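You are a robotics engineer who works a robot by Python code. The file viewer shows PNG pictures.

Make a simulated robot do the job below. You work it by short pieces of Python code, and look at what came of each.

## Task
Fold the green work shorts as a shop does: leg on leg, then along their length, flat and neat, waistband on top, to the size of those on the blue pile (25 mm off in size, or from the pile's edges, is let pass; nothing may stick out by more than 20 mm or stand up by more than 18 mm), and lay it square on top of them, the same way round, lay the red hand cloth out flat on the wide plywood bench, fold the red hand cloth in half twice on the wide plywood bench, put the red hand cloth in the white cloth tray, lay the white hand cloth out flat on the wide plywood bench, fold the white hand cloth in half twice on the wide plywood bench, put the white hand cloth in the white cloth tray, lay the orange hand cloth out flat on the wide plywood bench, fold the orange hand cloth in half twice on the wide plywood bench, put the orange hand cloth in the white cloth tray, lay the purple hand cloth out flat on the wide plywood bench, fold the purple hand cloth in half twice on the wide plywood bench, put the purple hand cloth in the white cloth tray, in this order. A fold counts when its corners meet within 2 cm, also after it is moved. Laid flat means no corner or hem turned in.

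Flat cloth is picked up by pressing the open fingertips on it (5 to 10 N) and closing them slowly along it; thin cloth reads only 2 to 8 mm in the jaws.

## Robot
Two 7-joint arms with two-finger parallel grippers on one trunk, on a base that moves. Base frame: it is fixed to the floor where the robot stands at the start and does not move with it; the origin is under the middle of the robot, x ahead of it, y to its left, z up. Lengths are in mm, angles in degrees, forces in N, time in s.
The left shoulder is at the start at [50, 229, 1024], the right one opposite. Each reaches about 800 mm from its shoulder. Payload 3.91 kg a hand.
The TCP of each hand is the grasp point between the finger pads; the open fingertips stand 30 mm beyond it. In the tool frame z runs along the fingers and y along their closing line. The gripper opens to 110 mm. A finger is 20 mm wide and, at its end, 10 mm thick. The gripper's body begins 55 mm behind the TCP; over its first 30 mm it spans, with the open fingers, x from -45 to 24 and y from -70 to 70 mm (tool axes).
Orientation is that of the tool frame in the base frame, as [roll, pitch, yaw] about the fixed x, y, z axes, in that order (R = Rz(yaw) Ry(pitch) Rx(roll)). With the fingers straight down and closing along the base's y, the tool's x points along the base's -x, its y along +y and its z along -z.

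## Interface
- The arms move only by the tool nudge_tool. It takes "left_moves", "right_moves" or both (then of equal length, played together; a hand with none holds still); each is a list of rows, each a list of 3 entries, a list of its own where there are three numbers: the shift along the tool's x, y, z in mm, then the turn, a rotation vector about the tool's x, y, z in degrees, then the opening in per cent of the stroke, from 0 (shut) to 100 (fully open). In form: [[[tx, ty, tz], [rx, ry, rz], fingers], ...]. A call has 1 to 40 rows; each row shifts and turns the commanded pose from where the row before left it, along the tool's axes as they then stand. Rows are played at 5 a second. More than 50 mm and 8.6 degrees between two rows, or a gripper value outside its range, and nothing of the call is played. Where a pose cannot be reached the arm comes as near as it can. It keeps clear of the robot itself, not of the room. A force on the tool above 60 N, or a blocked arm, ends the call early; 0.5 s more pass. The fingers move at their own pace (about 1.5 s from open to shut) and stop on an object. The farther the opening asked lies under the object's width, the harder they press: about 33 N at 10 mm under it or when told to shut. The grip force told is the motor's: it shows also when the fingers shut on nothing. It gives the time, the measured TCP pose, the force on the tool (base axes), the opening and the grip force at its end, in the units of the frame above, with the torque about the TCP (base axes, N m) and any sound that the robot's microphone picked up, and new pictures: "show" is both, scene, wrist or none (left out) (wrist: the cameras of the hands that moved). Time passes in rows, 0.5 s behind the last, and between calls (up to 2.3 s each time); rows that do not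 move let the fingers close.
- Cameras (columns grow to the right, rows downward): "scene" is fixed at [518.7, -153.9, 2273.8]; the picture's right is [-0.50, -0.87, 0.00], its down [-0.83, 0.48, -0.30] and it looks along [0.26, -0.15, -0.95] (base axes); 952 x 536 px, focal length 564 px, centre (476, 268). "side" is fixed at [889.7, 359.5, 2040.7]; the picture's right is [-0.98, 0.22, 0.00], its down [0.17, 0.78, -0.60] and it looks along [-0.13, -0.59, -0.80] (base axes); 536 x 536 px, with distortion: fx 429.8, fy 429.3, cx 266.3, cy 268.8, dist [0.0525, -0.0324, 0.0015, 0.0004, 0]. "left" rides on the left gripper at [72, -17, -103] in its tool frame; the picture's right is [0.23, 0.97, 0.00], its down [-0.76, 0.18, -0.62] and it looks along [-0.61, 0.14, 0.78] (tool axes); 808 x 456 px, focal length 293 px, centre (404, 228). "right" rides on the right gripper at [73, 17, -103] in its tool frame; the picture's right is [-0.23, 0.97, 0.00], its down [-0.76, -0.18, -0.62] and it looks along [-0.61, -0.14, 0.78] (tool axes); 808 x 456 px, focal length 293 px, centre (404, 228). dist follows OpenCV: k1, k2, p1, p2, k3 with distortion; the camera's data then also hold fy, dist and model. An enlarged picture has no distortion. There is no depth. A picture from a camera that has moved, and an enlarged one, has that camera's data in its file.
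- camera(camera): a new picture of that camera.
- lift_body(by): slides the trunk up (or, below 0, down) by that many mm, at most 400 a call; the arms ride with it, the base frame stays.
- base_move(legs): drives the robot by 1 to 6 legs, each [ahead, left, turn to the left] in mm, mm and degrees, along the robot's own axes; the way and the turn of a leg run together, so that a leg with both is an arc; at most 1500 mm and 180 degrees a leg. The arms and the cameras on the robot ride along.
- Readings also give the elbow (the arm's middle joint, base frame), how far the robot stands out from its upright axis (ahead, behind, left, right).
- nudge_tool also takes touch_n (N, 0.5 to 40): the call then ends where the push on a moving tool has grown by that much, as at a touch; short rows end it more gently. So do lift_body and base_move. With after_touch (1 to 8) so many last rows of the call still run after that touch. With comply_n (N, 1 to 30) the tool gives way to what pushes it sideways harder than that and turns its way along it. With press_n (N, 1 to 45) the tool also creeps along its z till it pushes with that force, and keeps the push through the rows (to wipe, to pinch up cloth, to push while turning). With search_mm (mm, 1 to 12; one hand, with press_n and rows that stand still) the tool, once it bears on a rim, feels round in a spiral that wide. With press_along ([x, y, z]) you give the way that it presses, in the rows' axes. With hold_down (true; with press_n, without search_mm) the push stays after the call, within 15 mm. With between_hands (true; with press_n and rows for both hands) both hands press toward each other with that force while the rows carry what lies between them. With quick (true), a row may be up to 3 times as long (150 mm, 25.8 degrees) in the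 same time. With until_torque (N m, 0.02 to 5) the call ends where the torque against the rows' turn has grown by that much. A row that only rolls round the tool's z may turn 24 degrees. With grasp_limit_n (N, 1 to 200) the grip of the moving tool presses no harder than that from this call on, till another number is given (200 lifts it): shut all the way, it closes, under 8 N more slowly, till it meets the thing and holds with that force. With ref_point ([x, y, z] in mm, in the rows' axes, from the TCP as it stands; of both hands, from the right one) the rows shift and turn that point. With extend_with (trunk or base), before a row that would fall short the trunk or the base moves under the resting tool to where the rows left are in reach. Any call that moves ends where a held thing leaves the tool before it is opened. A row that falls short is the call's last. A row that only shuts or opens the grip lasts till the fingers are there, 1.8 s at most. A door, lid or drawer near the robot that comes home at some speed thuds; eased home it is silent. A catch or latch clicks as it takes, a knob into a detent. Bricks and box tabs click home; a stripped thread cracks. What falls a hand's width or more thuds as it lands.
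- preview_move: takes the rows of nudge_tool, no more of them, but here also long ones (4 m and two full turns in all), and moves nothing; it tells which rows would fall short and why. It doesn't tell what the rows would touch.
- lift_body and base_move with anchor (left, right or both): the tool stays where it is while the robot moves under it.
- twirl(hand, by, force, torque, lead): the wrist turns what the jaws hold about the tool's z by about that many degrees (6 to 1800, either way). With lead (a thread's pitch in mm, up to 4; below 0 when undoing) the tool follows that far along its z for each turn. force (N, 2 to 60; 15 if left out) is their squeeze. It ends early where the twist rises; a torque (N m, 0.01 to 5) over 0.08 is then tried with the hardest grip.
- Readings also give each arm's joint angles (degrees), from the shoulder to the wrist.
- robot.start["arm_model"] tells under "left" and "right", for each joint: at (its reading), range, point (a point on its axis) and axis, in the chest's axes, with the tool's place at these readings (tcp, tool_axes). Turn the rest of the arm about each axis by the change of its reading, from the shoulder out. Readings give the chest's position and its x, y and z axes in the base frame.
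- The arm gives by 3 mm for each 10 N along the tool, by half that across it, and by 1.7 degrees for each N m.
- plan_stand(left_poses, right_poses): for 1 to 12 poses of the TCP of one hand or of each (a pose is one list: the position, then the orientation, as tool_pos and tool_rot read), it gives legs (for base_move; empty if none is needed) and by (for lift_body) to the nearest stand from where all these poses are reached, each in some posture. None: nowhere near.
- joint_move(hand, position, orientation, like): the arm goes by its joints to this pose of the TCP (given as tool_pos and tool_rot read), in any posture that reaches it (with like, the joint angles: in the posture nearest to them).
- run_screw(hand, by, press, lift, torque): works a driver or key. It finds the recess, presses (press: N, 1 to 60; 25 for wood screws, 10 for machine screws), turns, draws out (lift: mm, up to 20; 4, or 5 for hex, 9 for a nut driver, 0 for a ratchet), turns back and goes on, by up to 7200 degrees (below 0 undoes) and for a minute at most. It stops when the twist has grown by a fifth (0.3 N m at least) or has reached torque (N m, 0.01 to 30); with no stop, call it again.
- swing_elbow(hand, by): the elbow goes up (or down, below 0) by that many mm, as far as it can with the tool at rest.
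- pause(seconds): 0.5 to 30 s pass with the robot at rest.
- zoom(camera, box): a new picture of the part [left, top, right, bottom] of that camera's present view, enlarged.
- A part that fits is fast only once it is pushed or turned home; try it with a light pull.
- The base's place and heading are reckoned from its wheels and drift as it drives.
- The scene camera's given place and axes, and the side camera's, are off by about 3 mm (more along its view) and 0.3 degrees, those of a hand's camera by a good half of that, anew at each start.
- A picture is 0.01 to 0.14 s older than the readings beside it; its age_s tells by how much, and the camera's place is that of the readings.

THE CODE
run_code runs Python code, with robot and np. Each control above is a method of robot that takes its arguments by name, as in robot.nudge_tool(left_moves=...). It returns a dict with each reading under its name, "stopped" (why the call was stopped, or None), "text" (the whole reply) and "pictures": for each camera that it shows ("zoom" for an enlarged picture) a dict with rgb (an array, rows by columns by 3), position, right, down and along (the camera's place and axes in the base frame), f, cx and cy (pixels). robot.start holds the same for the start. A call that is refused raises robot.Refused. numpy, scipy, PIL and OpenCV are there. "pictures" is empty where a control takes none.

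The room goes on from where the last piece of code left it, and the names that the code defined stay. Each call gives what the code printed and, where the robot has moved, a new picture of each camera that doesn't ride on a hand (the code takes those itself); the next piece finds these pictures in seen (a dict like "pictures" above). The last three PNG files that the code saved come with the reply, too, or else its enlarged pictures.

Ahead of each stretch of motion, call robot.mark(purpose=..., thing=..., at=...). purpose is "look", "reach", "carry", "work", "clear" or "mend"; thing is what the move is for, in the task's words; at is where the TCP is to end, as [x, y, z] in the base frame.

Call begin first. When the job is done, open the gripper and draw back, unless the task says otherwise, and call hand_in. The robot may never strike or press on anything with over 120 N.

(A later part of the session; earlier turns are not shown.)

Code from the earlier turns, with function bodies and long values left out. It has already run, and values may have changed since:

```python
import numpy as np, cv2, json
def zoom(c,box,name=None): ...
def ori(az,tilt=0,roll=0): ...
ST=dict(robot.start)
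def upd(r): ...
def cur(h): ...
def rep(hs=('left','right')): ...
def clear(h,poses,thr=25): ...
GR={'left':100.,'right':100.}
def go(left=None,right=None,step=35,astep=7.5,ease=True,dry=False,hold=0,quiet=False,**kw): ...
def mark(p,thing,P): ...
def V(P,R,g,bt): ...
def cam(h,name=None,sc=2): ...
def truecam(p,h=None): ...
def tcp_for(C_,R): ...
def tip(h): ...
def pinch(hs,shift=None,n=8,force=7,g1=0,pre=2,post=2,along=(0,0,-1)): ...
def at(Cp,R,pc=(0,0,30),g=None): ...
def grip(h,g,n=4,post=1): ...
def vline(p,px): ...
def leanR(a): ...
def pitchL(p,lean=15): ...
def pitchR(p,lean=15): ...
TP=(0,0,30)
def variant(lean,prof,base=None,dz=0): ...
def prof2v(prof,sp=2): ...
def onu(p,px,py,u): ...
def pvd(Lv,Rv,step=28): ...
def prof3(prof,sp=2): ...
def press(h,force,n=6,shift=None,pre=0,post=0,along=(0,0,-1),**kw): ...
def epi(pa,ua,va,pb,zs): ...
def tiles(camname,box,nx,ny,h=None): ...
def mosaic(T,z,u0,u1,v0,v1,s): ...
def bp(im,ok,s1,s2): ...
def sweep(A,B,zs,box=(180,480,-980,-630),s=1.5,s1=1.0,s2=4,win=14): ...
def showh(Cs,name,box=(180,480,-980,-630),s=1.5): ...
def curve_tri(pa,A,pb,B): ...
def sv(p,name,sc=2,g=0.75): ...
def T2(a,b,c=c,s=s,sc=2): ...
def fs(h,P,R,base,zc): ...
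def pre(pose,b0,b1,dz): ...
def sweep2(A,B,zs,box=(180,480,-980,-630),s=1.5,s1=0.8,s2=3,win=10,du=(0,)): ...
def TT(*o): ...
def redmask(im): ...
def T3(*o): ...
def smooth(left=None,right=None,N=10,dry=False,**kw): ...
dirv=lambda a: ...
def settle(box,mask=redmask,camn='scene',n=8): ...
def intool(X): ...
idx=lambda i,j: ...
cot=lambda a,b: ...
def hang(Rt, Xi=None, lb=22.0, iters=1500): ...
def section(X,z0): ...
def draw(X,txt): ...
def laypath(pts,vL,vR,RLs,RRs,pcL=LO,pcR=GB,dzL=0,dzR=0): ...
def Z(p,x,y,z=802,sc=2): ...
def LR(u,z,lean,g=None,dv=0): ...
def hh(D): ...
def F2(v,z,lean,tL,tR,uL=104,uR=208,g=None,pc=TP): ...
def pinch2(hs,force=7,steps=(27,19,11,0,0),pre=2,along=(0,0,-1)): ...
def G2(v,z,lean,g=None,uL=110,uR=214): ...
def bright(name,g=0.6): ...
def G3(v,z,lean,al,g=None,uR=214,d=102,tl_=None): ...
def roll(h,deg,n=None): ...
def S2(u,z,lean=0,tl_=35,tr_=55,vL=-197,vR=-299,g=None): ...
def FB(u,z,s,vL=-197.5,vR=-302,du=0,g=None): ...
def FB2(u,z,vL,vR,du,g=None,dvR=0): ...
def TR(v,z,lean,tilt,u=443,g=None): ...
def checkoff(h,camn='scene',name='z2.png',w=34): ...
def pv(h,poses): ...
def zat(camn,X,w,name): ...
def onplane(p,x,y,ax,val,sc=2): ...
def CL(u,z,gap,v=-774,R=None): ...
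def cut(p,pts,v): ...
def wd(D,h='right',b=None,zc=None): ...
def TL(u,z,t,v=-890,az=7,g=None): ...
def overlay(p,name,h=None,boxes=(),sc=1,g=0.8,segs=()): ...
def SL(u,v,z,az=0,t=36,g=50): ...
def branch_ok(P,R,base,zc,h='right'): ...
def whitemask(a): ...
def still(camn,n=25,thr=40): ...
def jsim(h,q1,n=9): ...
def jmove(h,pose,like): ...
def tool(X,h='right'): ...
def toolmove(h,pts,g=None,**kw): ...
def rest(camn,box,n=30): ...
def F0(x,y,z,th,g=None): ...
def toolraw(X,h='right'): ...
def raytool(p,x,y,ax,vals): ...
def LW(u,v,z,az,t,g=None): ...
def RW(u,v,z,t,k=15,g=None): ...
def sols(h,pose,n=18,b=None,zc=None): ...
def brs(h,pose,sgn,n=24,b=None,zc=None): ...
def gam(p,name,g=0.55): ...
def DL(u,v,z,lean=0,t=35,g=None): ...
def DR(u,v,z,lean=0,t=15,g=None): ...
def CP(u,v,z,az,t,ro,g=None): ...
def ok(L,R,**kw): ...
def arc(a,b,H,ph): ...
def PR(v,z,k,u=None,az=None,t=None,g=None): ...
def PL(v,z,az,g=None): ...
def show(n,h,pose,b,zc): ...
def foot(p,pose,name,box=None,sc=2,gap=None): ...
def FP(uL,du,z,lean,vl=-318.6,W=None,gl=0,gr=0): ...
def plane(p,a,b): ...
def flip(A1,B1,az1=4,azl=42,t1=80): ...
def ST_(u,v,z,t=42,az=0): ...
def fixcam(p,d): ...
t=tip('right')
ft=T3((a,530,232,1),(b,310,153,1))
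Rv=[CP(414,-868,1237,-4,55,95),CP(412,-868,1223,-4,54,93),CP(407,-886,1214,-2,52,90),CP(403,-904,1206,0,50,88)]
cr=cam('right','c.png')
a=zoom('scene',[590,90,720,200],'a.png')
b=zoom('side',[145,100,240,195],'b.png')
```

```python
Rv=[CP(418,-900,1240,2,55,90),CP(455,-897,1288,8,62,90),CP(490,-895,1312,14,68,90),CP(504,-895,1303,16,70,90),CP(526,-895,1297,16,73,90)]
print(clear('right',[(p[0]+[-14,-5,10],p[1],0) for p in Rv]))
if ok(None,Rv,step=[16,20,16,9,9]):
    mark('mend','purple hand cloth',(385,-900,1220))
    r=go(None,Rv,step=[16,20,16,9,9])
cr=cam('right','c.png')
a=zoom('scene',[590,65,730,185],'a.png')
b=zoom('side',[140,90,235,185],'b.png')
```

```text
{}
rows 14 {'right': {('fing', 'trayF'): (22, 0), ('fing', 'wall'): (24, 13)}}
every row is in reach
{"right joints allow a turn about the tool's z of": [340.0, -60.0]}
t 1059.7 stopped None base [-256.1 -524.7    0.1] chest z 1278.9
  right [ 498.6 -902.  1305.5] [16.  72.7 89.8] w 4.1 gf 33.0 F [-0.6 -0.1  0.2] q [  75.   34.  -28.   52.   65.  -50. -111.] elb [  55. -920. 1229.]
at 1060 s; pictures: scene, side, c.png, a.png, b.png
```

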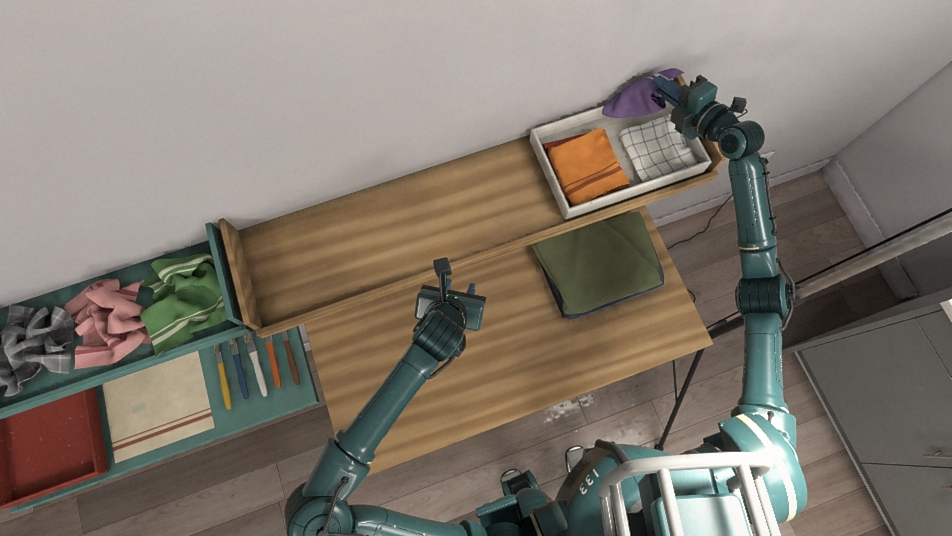

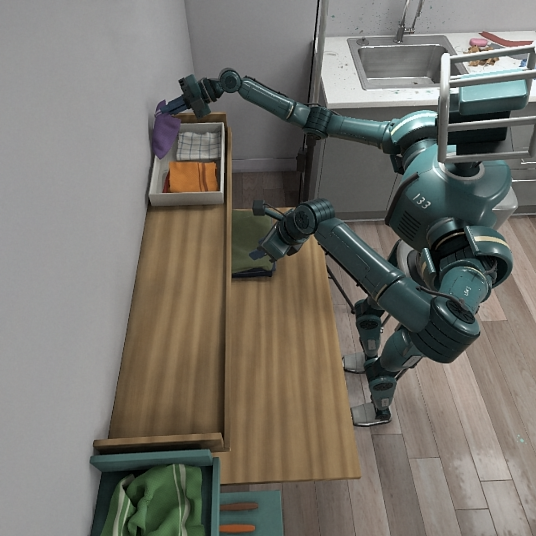

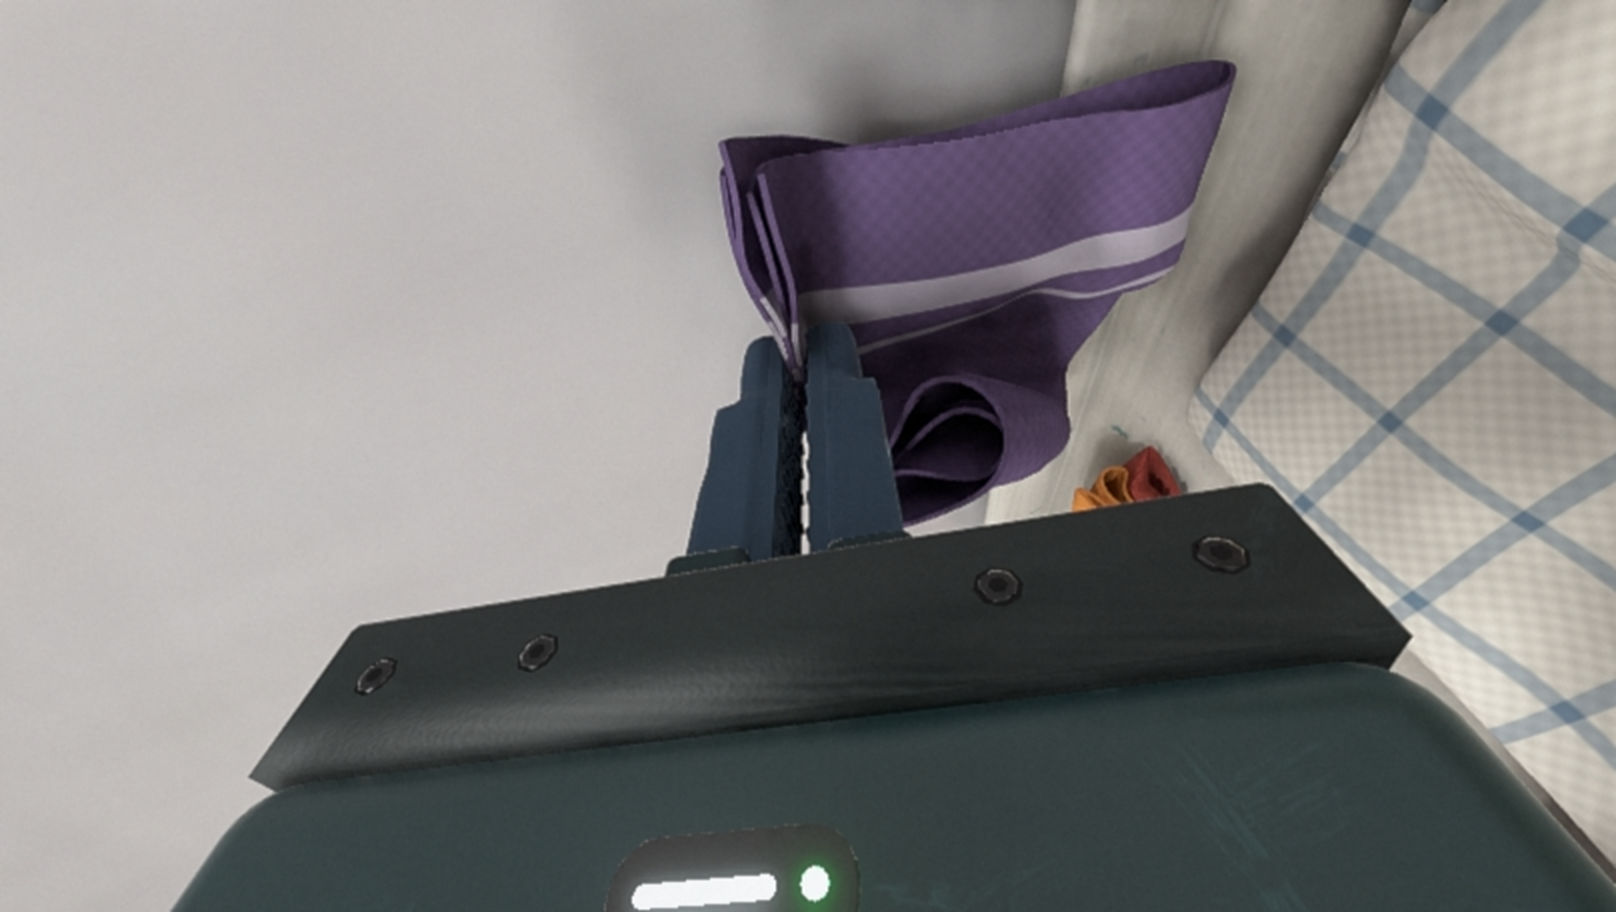

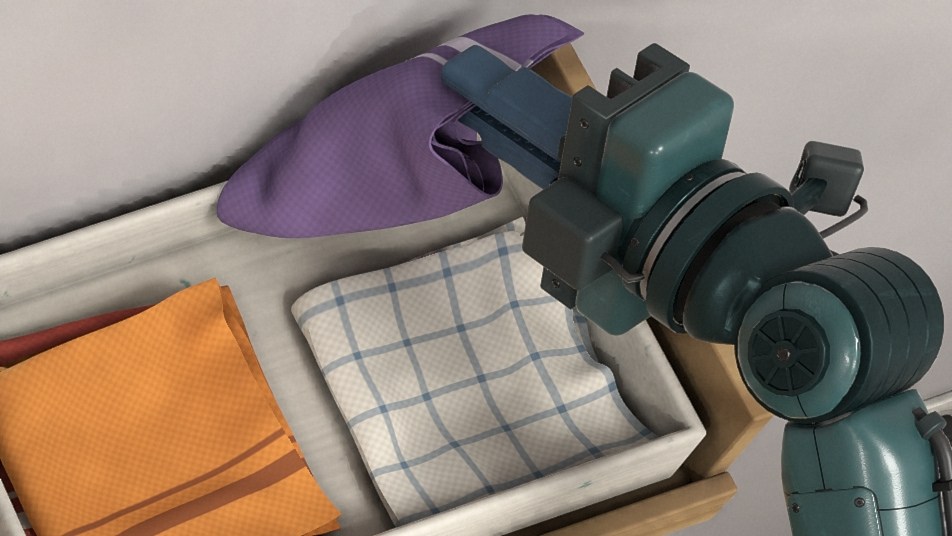

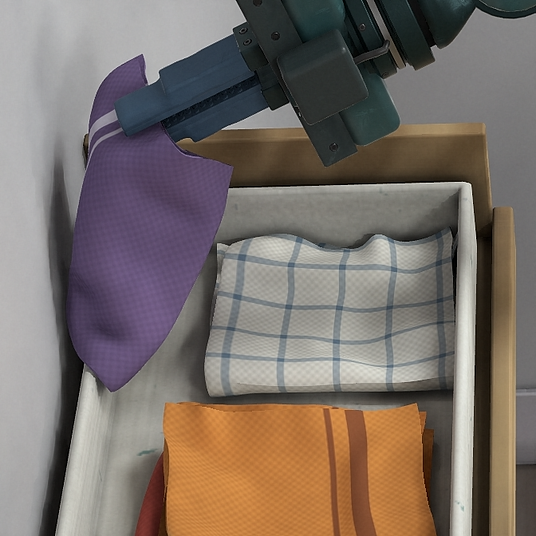

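```python
ctr=truecam(cr,'right');t=tip('right');print(t)
ft=T3((a,455,57,1),(b,118,107,1));print('upper fingertip',ft,(cur('right')[0]+cur('right')[1]@[0,-10,30]).round(1))
for nm,pa,pb in (('loop front',(497,192),(232,168)),('loop rear',(218,215),(112,391)),('loop rear2',(225,182),(80,365))):
    X,e=T3((a,*pa,1),(b,*pb,1));print(nm,X,e)
ctt=fixcam(ctr,[-14,-5,9.])
print('M',[Z(ctt,1233,68,z=z,sc=2) for z in (1190,1200,1210,1220)])
print('valley',[Z(ctt,1172,268,z=z,sc=2) for z in (1185,1195,1205)],[Z(ctt,1068,365,z=z,sc=2) for z in (1185,1195,1205)])
print('white rear-left check',Z(ctt,1190,412,z=1181,sc=2))
```

```text
[ 526.1 -894.  1296.6]
upper fingertip (array([ 510.5, -897.5, 1321.6]), [1.6, 1.6]) [ 529.  -893.2 1306.1]
loop front [ 461.6 -910.3 1276.9] [0.1, 0.1]
loop rear [ 530.5 -819.1 1205. ] [0.6, 0.6]
loop rear2 [ 543.6 -826.1 1215.4] [2.0, 2.0]
M [array([ 519.7, -933.9, 1190. ]), array([ 511.5, -939. , 1200. ]), array([ 503.2, -944.1, 1210. ]), array([ 495. , -949.2, 1220. ])]
valley [array([ 517., -877., 1185.]), array([ 509.3, -885.8, 1195. ]), array([ 501.5, -894.7, 1205. ])] [array([ 545.8, -807.7, 1185. ]), array([ 536.1, -821.3, 1195. ]), array([ 526.3, -834.9, 1205. ])]
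white rear-left check [ 490.4 -832.9 1181. ]
at 1060 s; pictures: none, as the robot has not moved
```

```python
Rv=[CP(520,-895,1283,12,71,92),CP(498,-895,1277,8,68,94),CP(470,-894,1270,3,63,96),CP(444,-893,1253,-2,57,96)]
print(clear('right',[(p[0]+[-14,-5,10],p[1],0) for p in Rv]))
if ok(None,Rv,step=[8,11,12,11]):
    mark('carry','purple hand cloth',(385,-900,1220))
    r=go(None,Rv,step=[8,11,12,11])
cr=cam('right','c.png')
a=zoom('scene',[590,80,720,190],'a.png')
b=zoom('side',[145,100,240,195],'b.png')
```

```text
{}
rows 11 {'right': {('fing', 'wall'): (25, 0)}}
every row is in reach
{"right joints allow a turn about the tool's z of": [310.0, -120.0]}
t 1062.6 stopped None base [-256.1 -524.7    0.1] chest z 1278.8
  right [ 418.4 -892.5 1269.4] [-1.7 57.2 96.3] w 4.1 gf 32.9 F [ 0.1 -0.2  0.4] q [ 68.  43. -34.  82.  43. -72. -63.] elb [  21. -958. 1207.]
at 1063 s; pictures: scene, side, c.png, a.png, b.png
```

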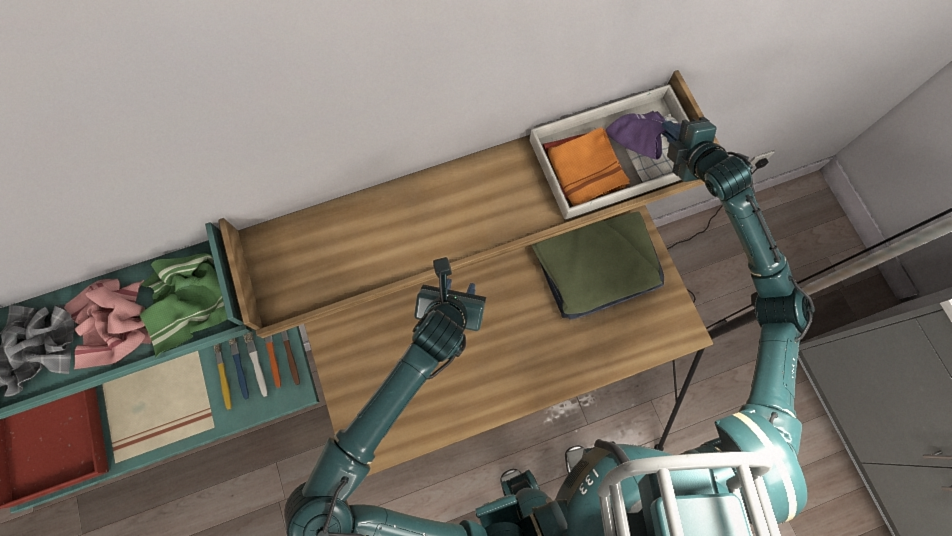

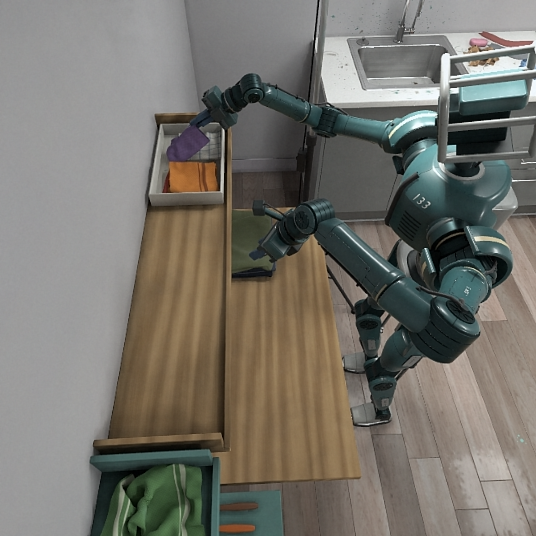

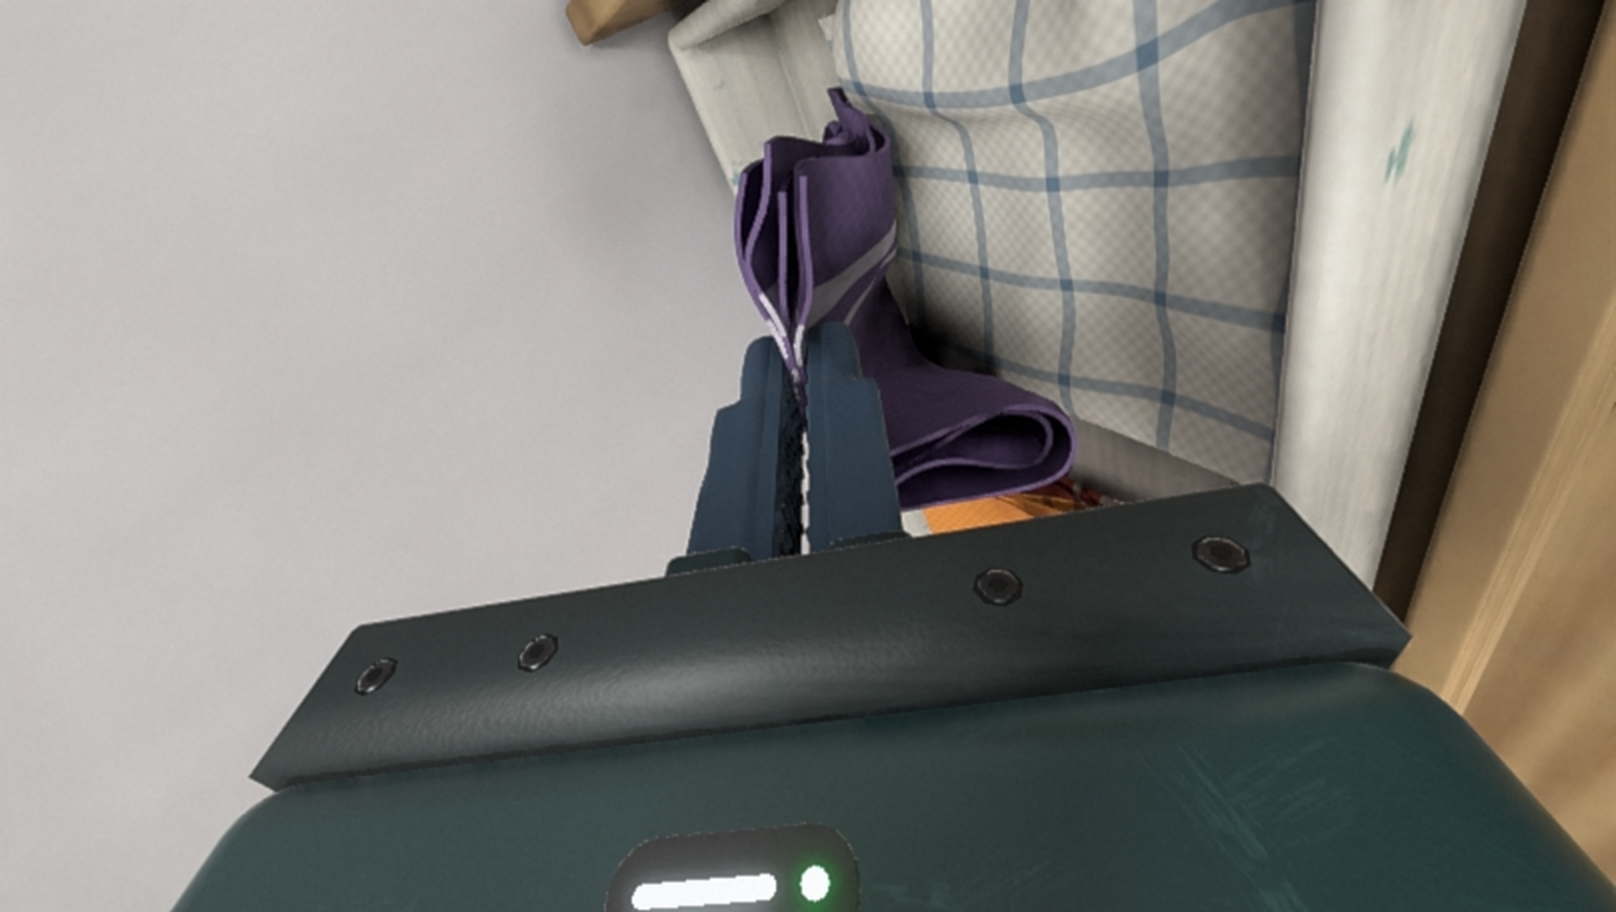

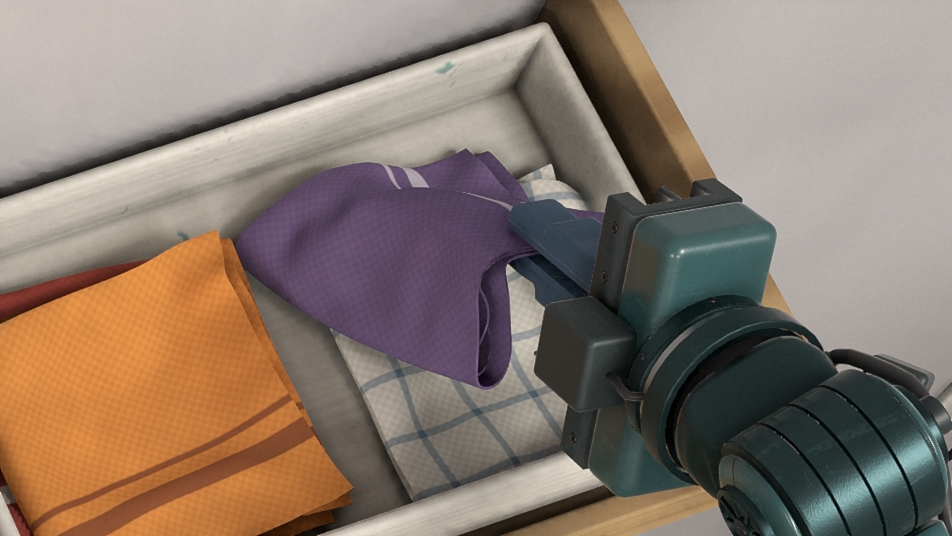

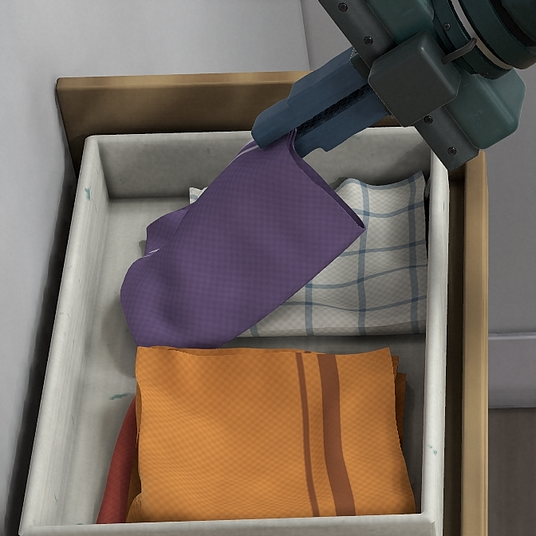

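```python
t=tip('right');print(t)
ft=T3((a,525,205,1),(b,254,127,1));print('upper fingertip',ft,(cur('right')[0]+cur('right')[1]@[0,-10,30]).round(1))
for nm,pa,pb in (('loop front',(486,388),(364,229)),('M top',(467,150),(147,227)),('M low',(487,152),(160,217)),('hump',(330,168),(122,290)),('stripe',(400,167),(150,256))):
    X,e=T3((a,*pa,1),(b,*pb,1));print(nm,X,e)
print('loop rear',Z(a,235,245,z=1186,sc=1))
```

```text
[ 443.6 -893.2 1253.1]
upper fingertip (array([ 434.1, -898.7, 1274.1]), [0.8, 0.8]) [ 448.9 -894.5 1261.5]
loop front [ 379.9 -870.4 1228.8] [0.5, 0.5]
M top [ 509.3 -937.4 1185.2] [1.1, 1.1]
M low [ 502.8 -943.4 1187.9] [0.1, 0.1]
hump [ 516.5 -869.9 1194.3] [0.1, 0.1]
stripe [ 504.4 -898.5 1195.6] [1.0, 1.0]
loop rear [ 499.1 -817.5 1186. ]
at 1063 s; pictures: none, as the robot has not moved
```

```python
Rv=[CP(426,-889,1239,-12,54,96),CP(416,-890,1223,-13,52,94),CP(409,-898,1210,-7,50,90)]
print(clear('right',[(p[0]+[-14,-5,10],p[1],0) for p in Rv]))
if ok(None,Rv,step=[9,8,7]):
    r=go(None,Rv,step=[9,8,7])
cr=cam('right','c.png')
a=zoom('scene',[590,90,720,200],'a.png')
b=zoom('side',[145,100,240,195],'b.png')
```

```text
{}
rows 9 {'right': {('body', 'trayF'): (20, 4)}}
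every row is in reach
{"right joints allow a turn about the tool's z of": [300.0, -120.0]}
t 1064.7 stopped None base [-256.1 -524.7    0.1] chest z 1278.8
  right [ 386.6 -895.4 1228.8] [-7.1 50.2 90. ] w 4.1 gf 33.1 F [-0.2 -0.2  0.6] q [ 64.  46. -36.  88.  42. -79. -60.] elb [   5. -971. 1197.]
at 1065 s; pictures: scene, side, c.png, a.png, b.png
```

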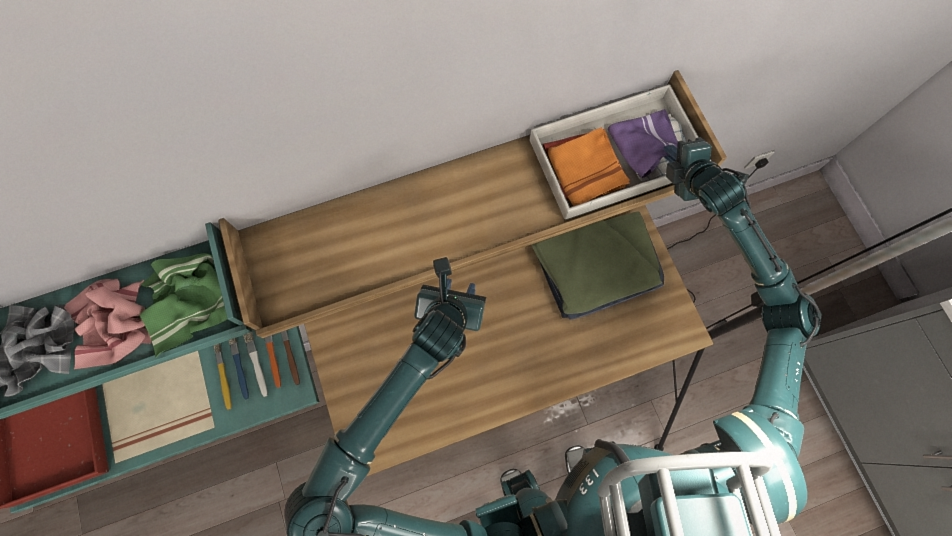

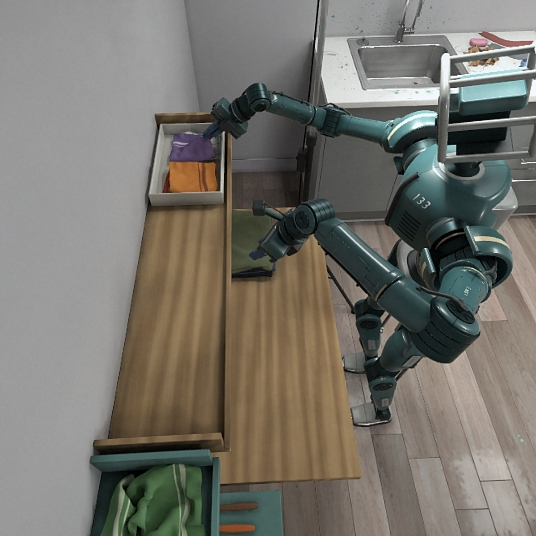

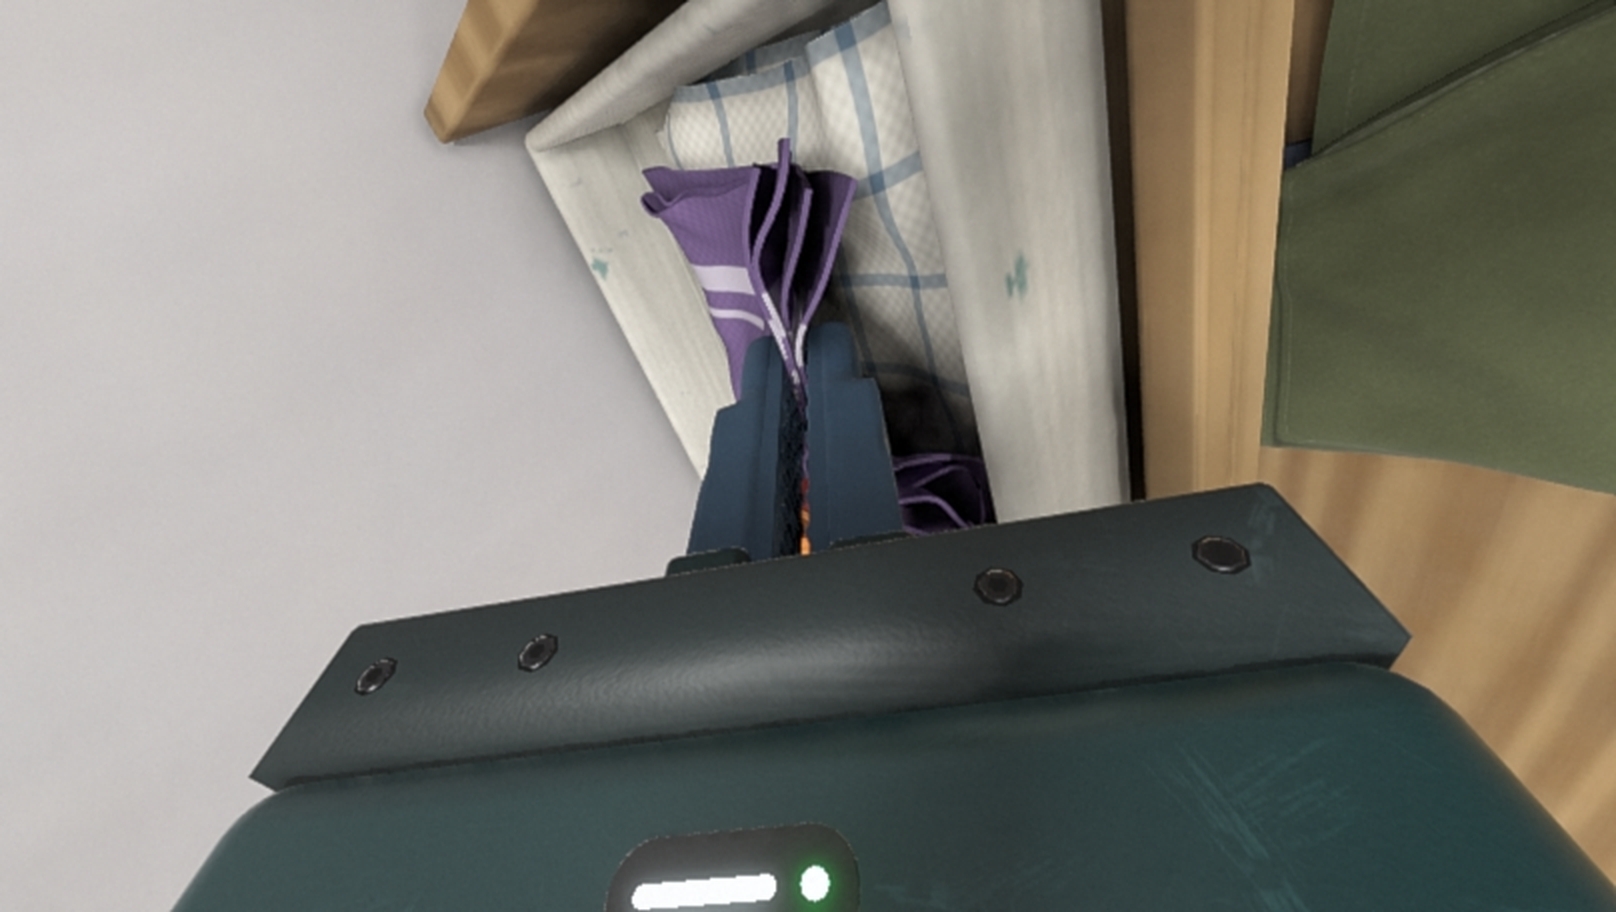

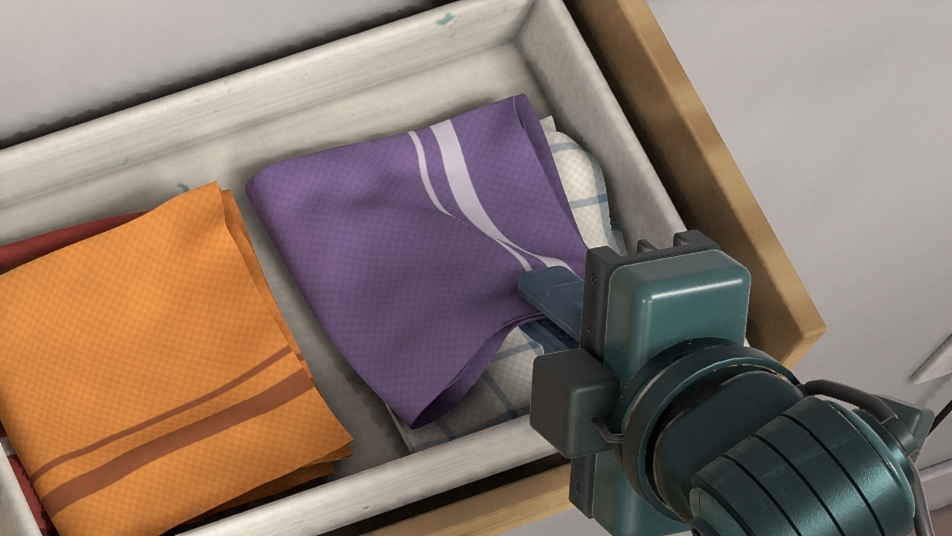

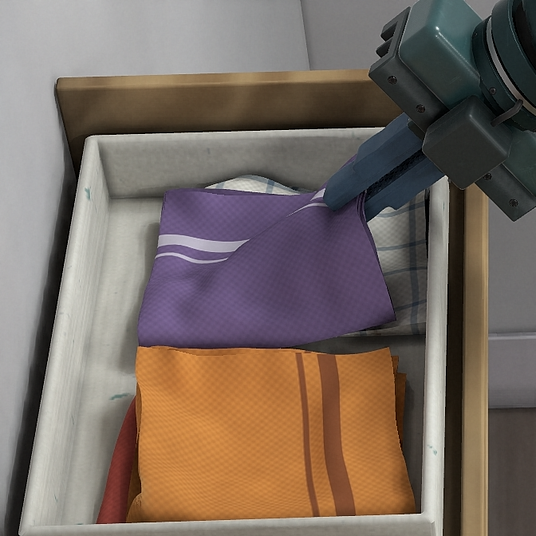

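```python
for nm,pa,pb in (('loop front',(415,425),(396,322)),('M top',(513,98),(163,192))):
    X,e=T3((a,*pa,1),(b,*pb,1));print(nm,X,e)
print('loop rear',Z(a,247,185,z=1186,sc=1))
Rv=[CP(408,-902,1204,-5,51,90),CP(407,-903,1198,-4,52,90)]
if ok(None,Rv,step=[5,4]):
    r=go(None,Rv,step=[5,4],hold=2)
cr=cam('right','c.png')
a=zoom('scene',[600,95,720,195],'a.png')
b=zoom('side',[155,110,235,190],'b.png')
```

```text
loop front [ 367.  -843.9 1188. ] [0.8, 0.8]
M top [ 498.3 -950.6 1198.2] [1.9, 1.9]
loop rear [ 502.5 -824.9 1186. ]
rows 5 {'right': {('fing', 'trayF'): (19, 4), ('fing', 'trayfloor'): (14, 4), ('body', 'trayF'): (21, 4)}}
every row is in reach
{'left_mean force': [-0.95, 0.24, -1.07], 'right_mean force': [-0.21, -0.33, 0.26], "right joints allow a turn about the tool's z of": [310.0, -120.0]}
t 1066.4 stopped None base [-256.1 -524.7    0.1] chest z 1278.8
  right [ 383.4 -901.6 1216.5] [-4.3 51.8 89.6] w 4.1 gf 32.5 F [-0.2 -0.4  0.3] q [ 61.  49. -35.  90.  44. -74. -63.] elb [  -9. -981. 1190.]
at 1066 s; pictures: scene, side, c.png, a.png, b.png
```

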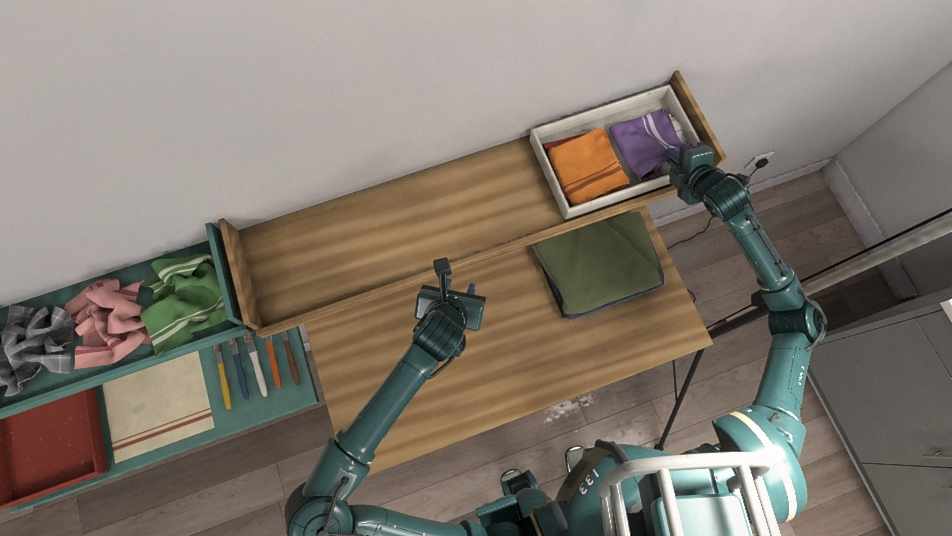

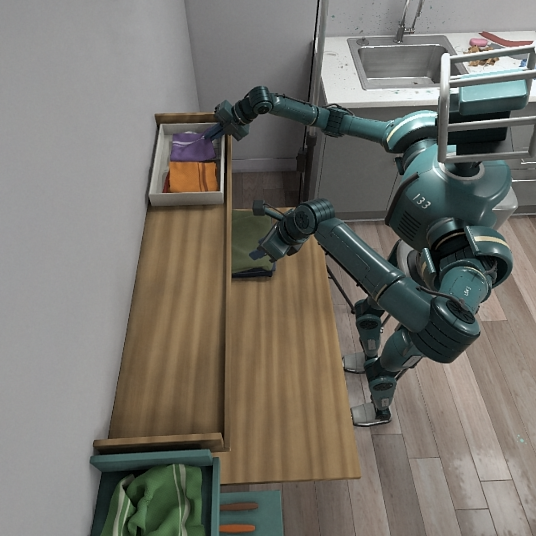

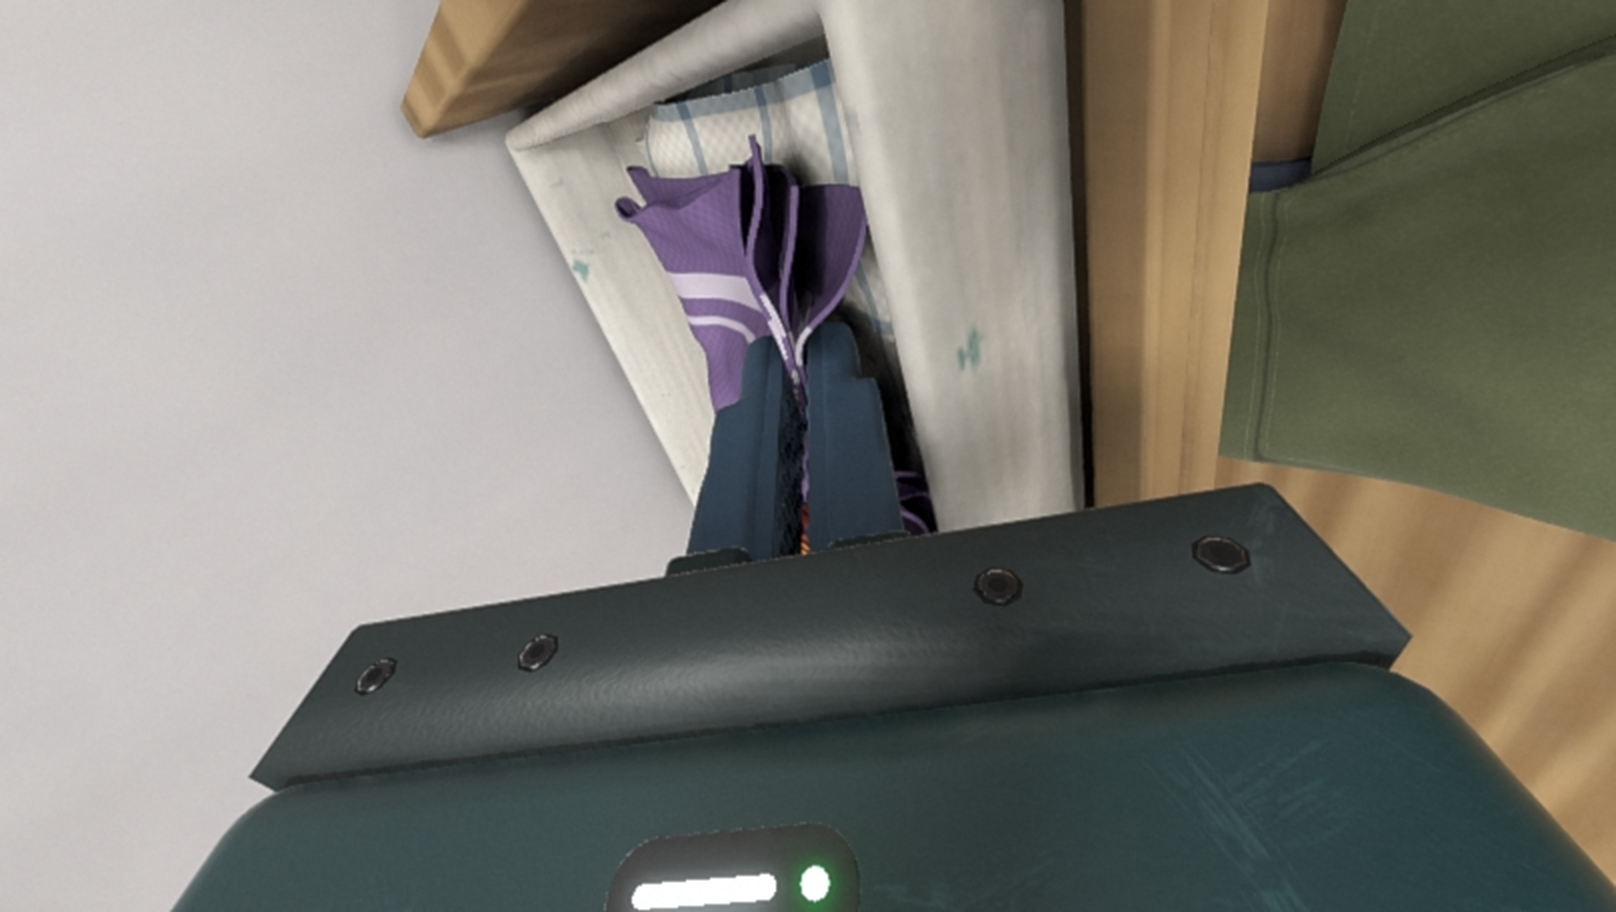

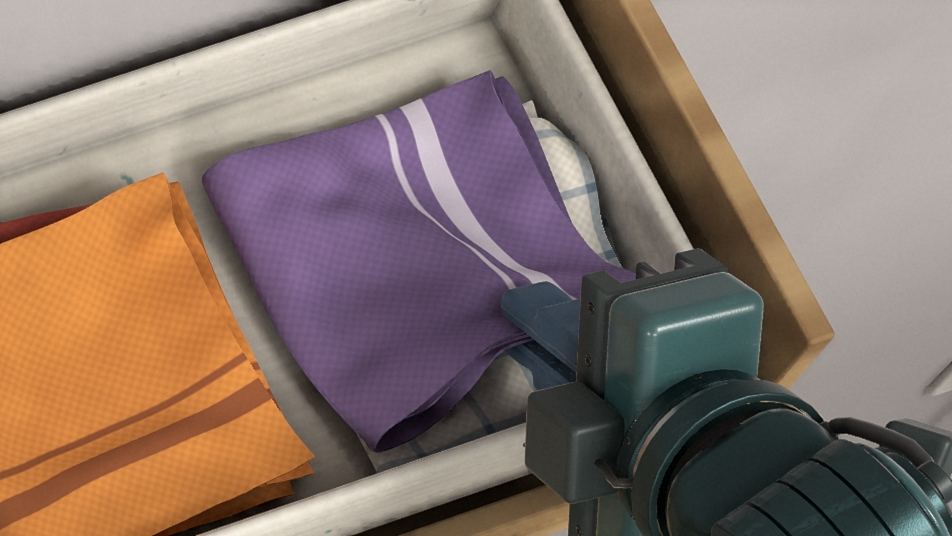

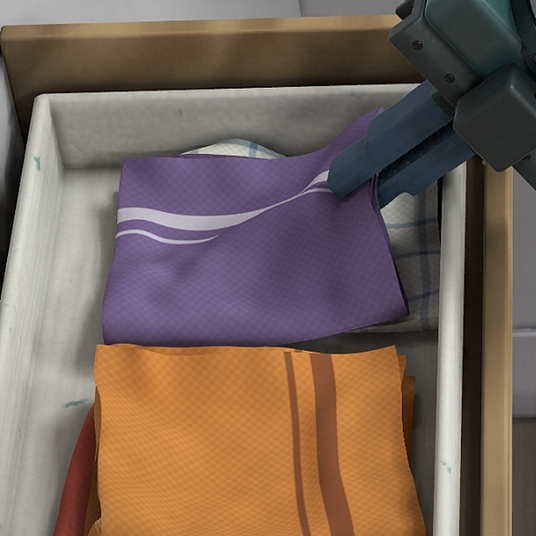

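```python
mark('clear','purple hand cloth',(320,-897,1270))
P_,R_=cur('right')
up=(R_.T@np.array([0,0,1.])).round(3)
r=upd(robot.nudge_tool(right_moves=[[(up*1.5).tolist(),[0,0,0],8],[(up*1.5).tolist(),[0,0,0],14],[[0,0,0],[0,0,0],15],[[0,0,0],[0,0,0],15]]));GR['right']=15;rep(['right'])
c0=zoom('right',[290,40,470,240],'b.png')
if ST['right_gripper_width']>12:
    P_,R_=cur('right')
    Rv=[(P_+R_@[0,0,-14],R_,15),(P_+R_@[0,0,-32],R_,16),at(tip('right')+[-30,0,52],ori(-2,44,90),TP,18)]
    print(clear('right',[(p[0]+[-14,-5,10],p[1],p[2]) for p in Rv]))
    if ok(None,Rv,step=[6,9,14]):
        r=go(None,Rv,step=[6,9,14])
cr=cam('right','c.png')
a=zoom('scene',[600,95,720,195],'a.png')
```

```text
t 1067.3 stopped None base [-256.1 -524.7    0.1] chest z 1278.8
  right [ 383.7 -901.3 1219.8] [-4.3 51.8 89.6] w 15.1 gf 0.1 F [-0.1 -0.2  0.2] q [ 61.  49. -35.  90.  44. -75. -63.] elb [  -9. -981. 1191.]
{('fing', 'trayF'): (8, 1)}
rows 9 {'right': {('fing', 'trayF'): (7, 2), ('fing', 'trayfloor'): (12, 0), ('body', 'trayF'): (25, 0)}}
every row is in reach
{"right joints allow a turn about the tool's z of": [310.0, -110.0]}
t 1069.6 stopped None base [-256.1 -524.7    0.1] chest z 1278.8
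  right [ 355.9 -901.6 1274.5] [-1.9 44.1 90.1] w 18.1 gf 0.1 F [-0.2 -0.4  0.4] q [ 71.  48. -34.  88.  52. -89. -68.] elb [   6. -979. 1225.]
at 1070 s; pictures: scene, side, b.png, c.png, a.png
```

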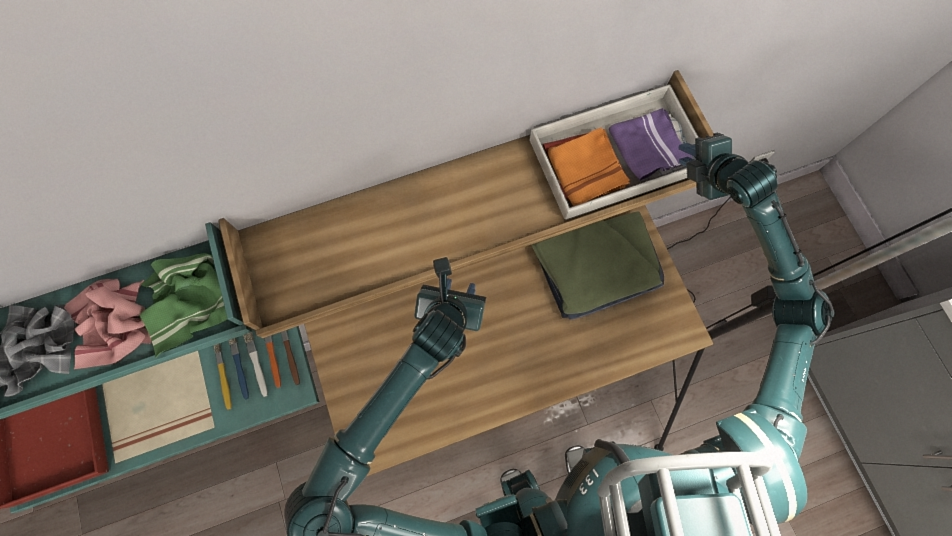

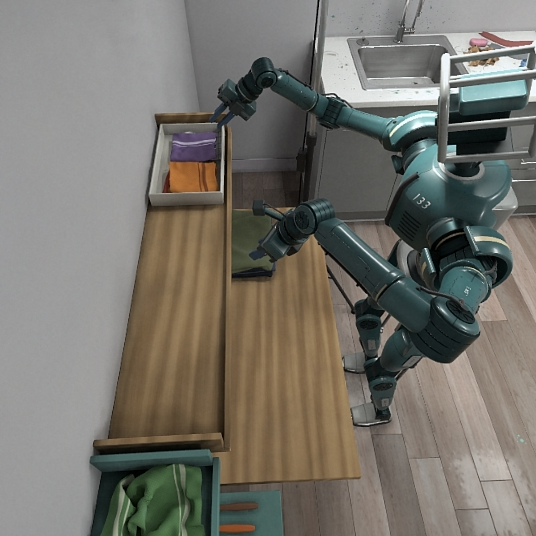

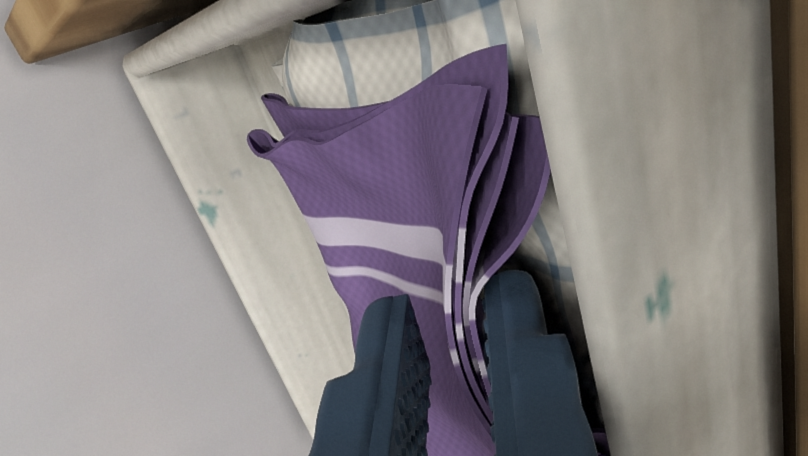

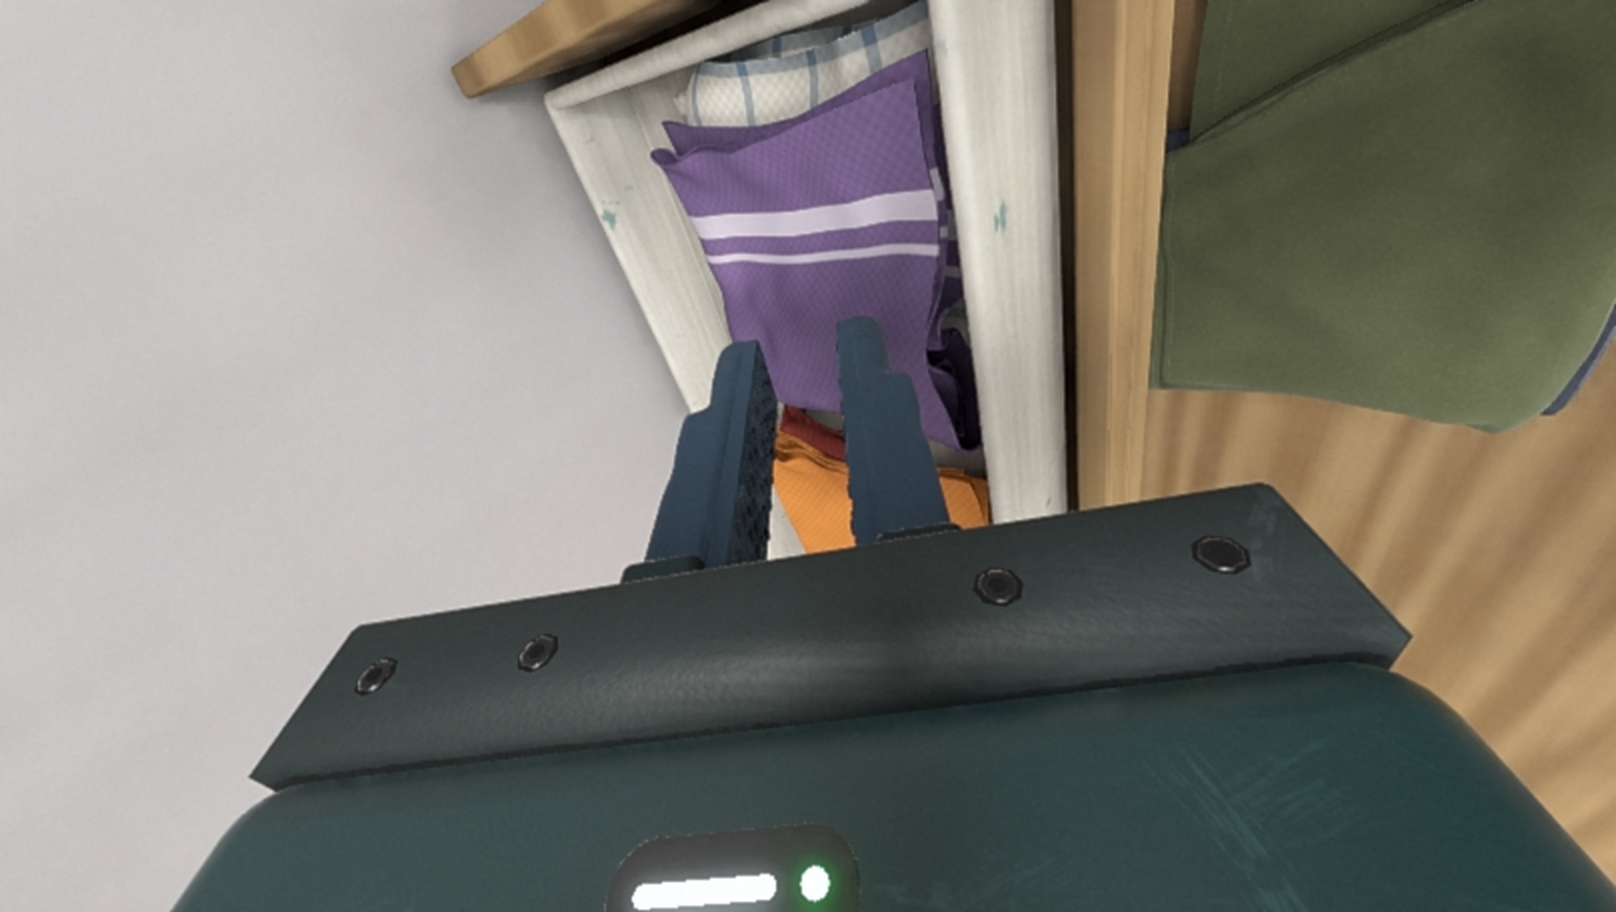

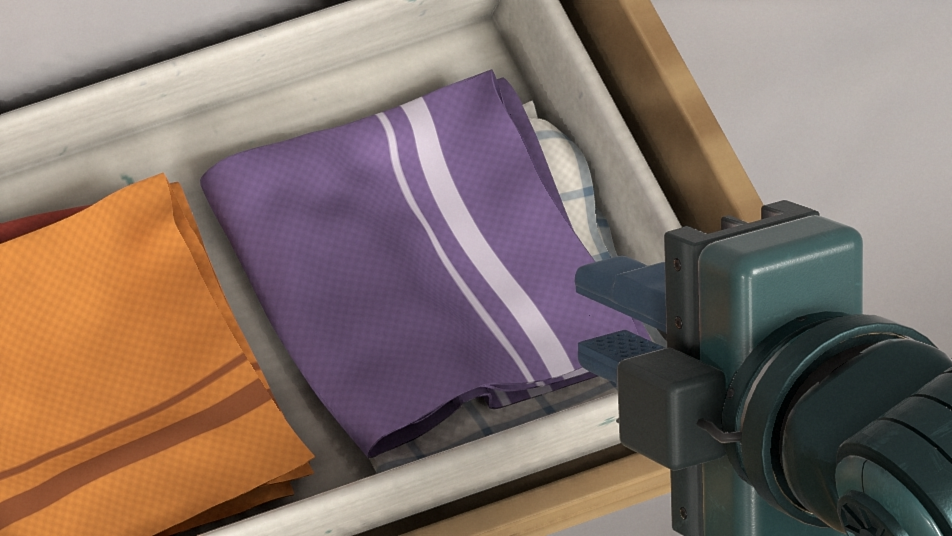

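```python
z1=zoom('right',[410,0,520,150],'c.png')
b=zoom('side',[196,122,230,156],'b.png')
a=zoom('scene',[650,140,710,190],'a.png')
```

```text
at 1070 s; pictures: c.png, b.png, a.png
```

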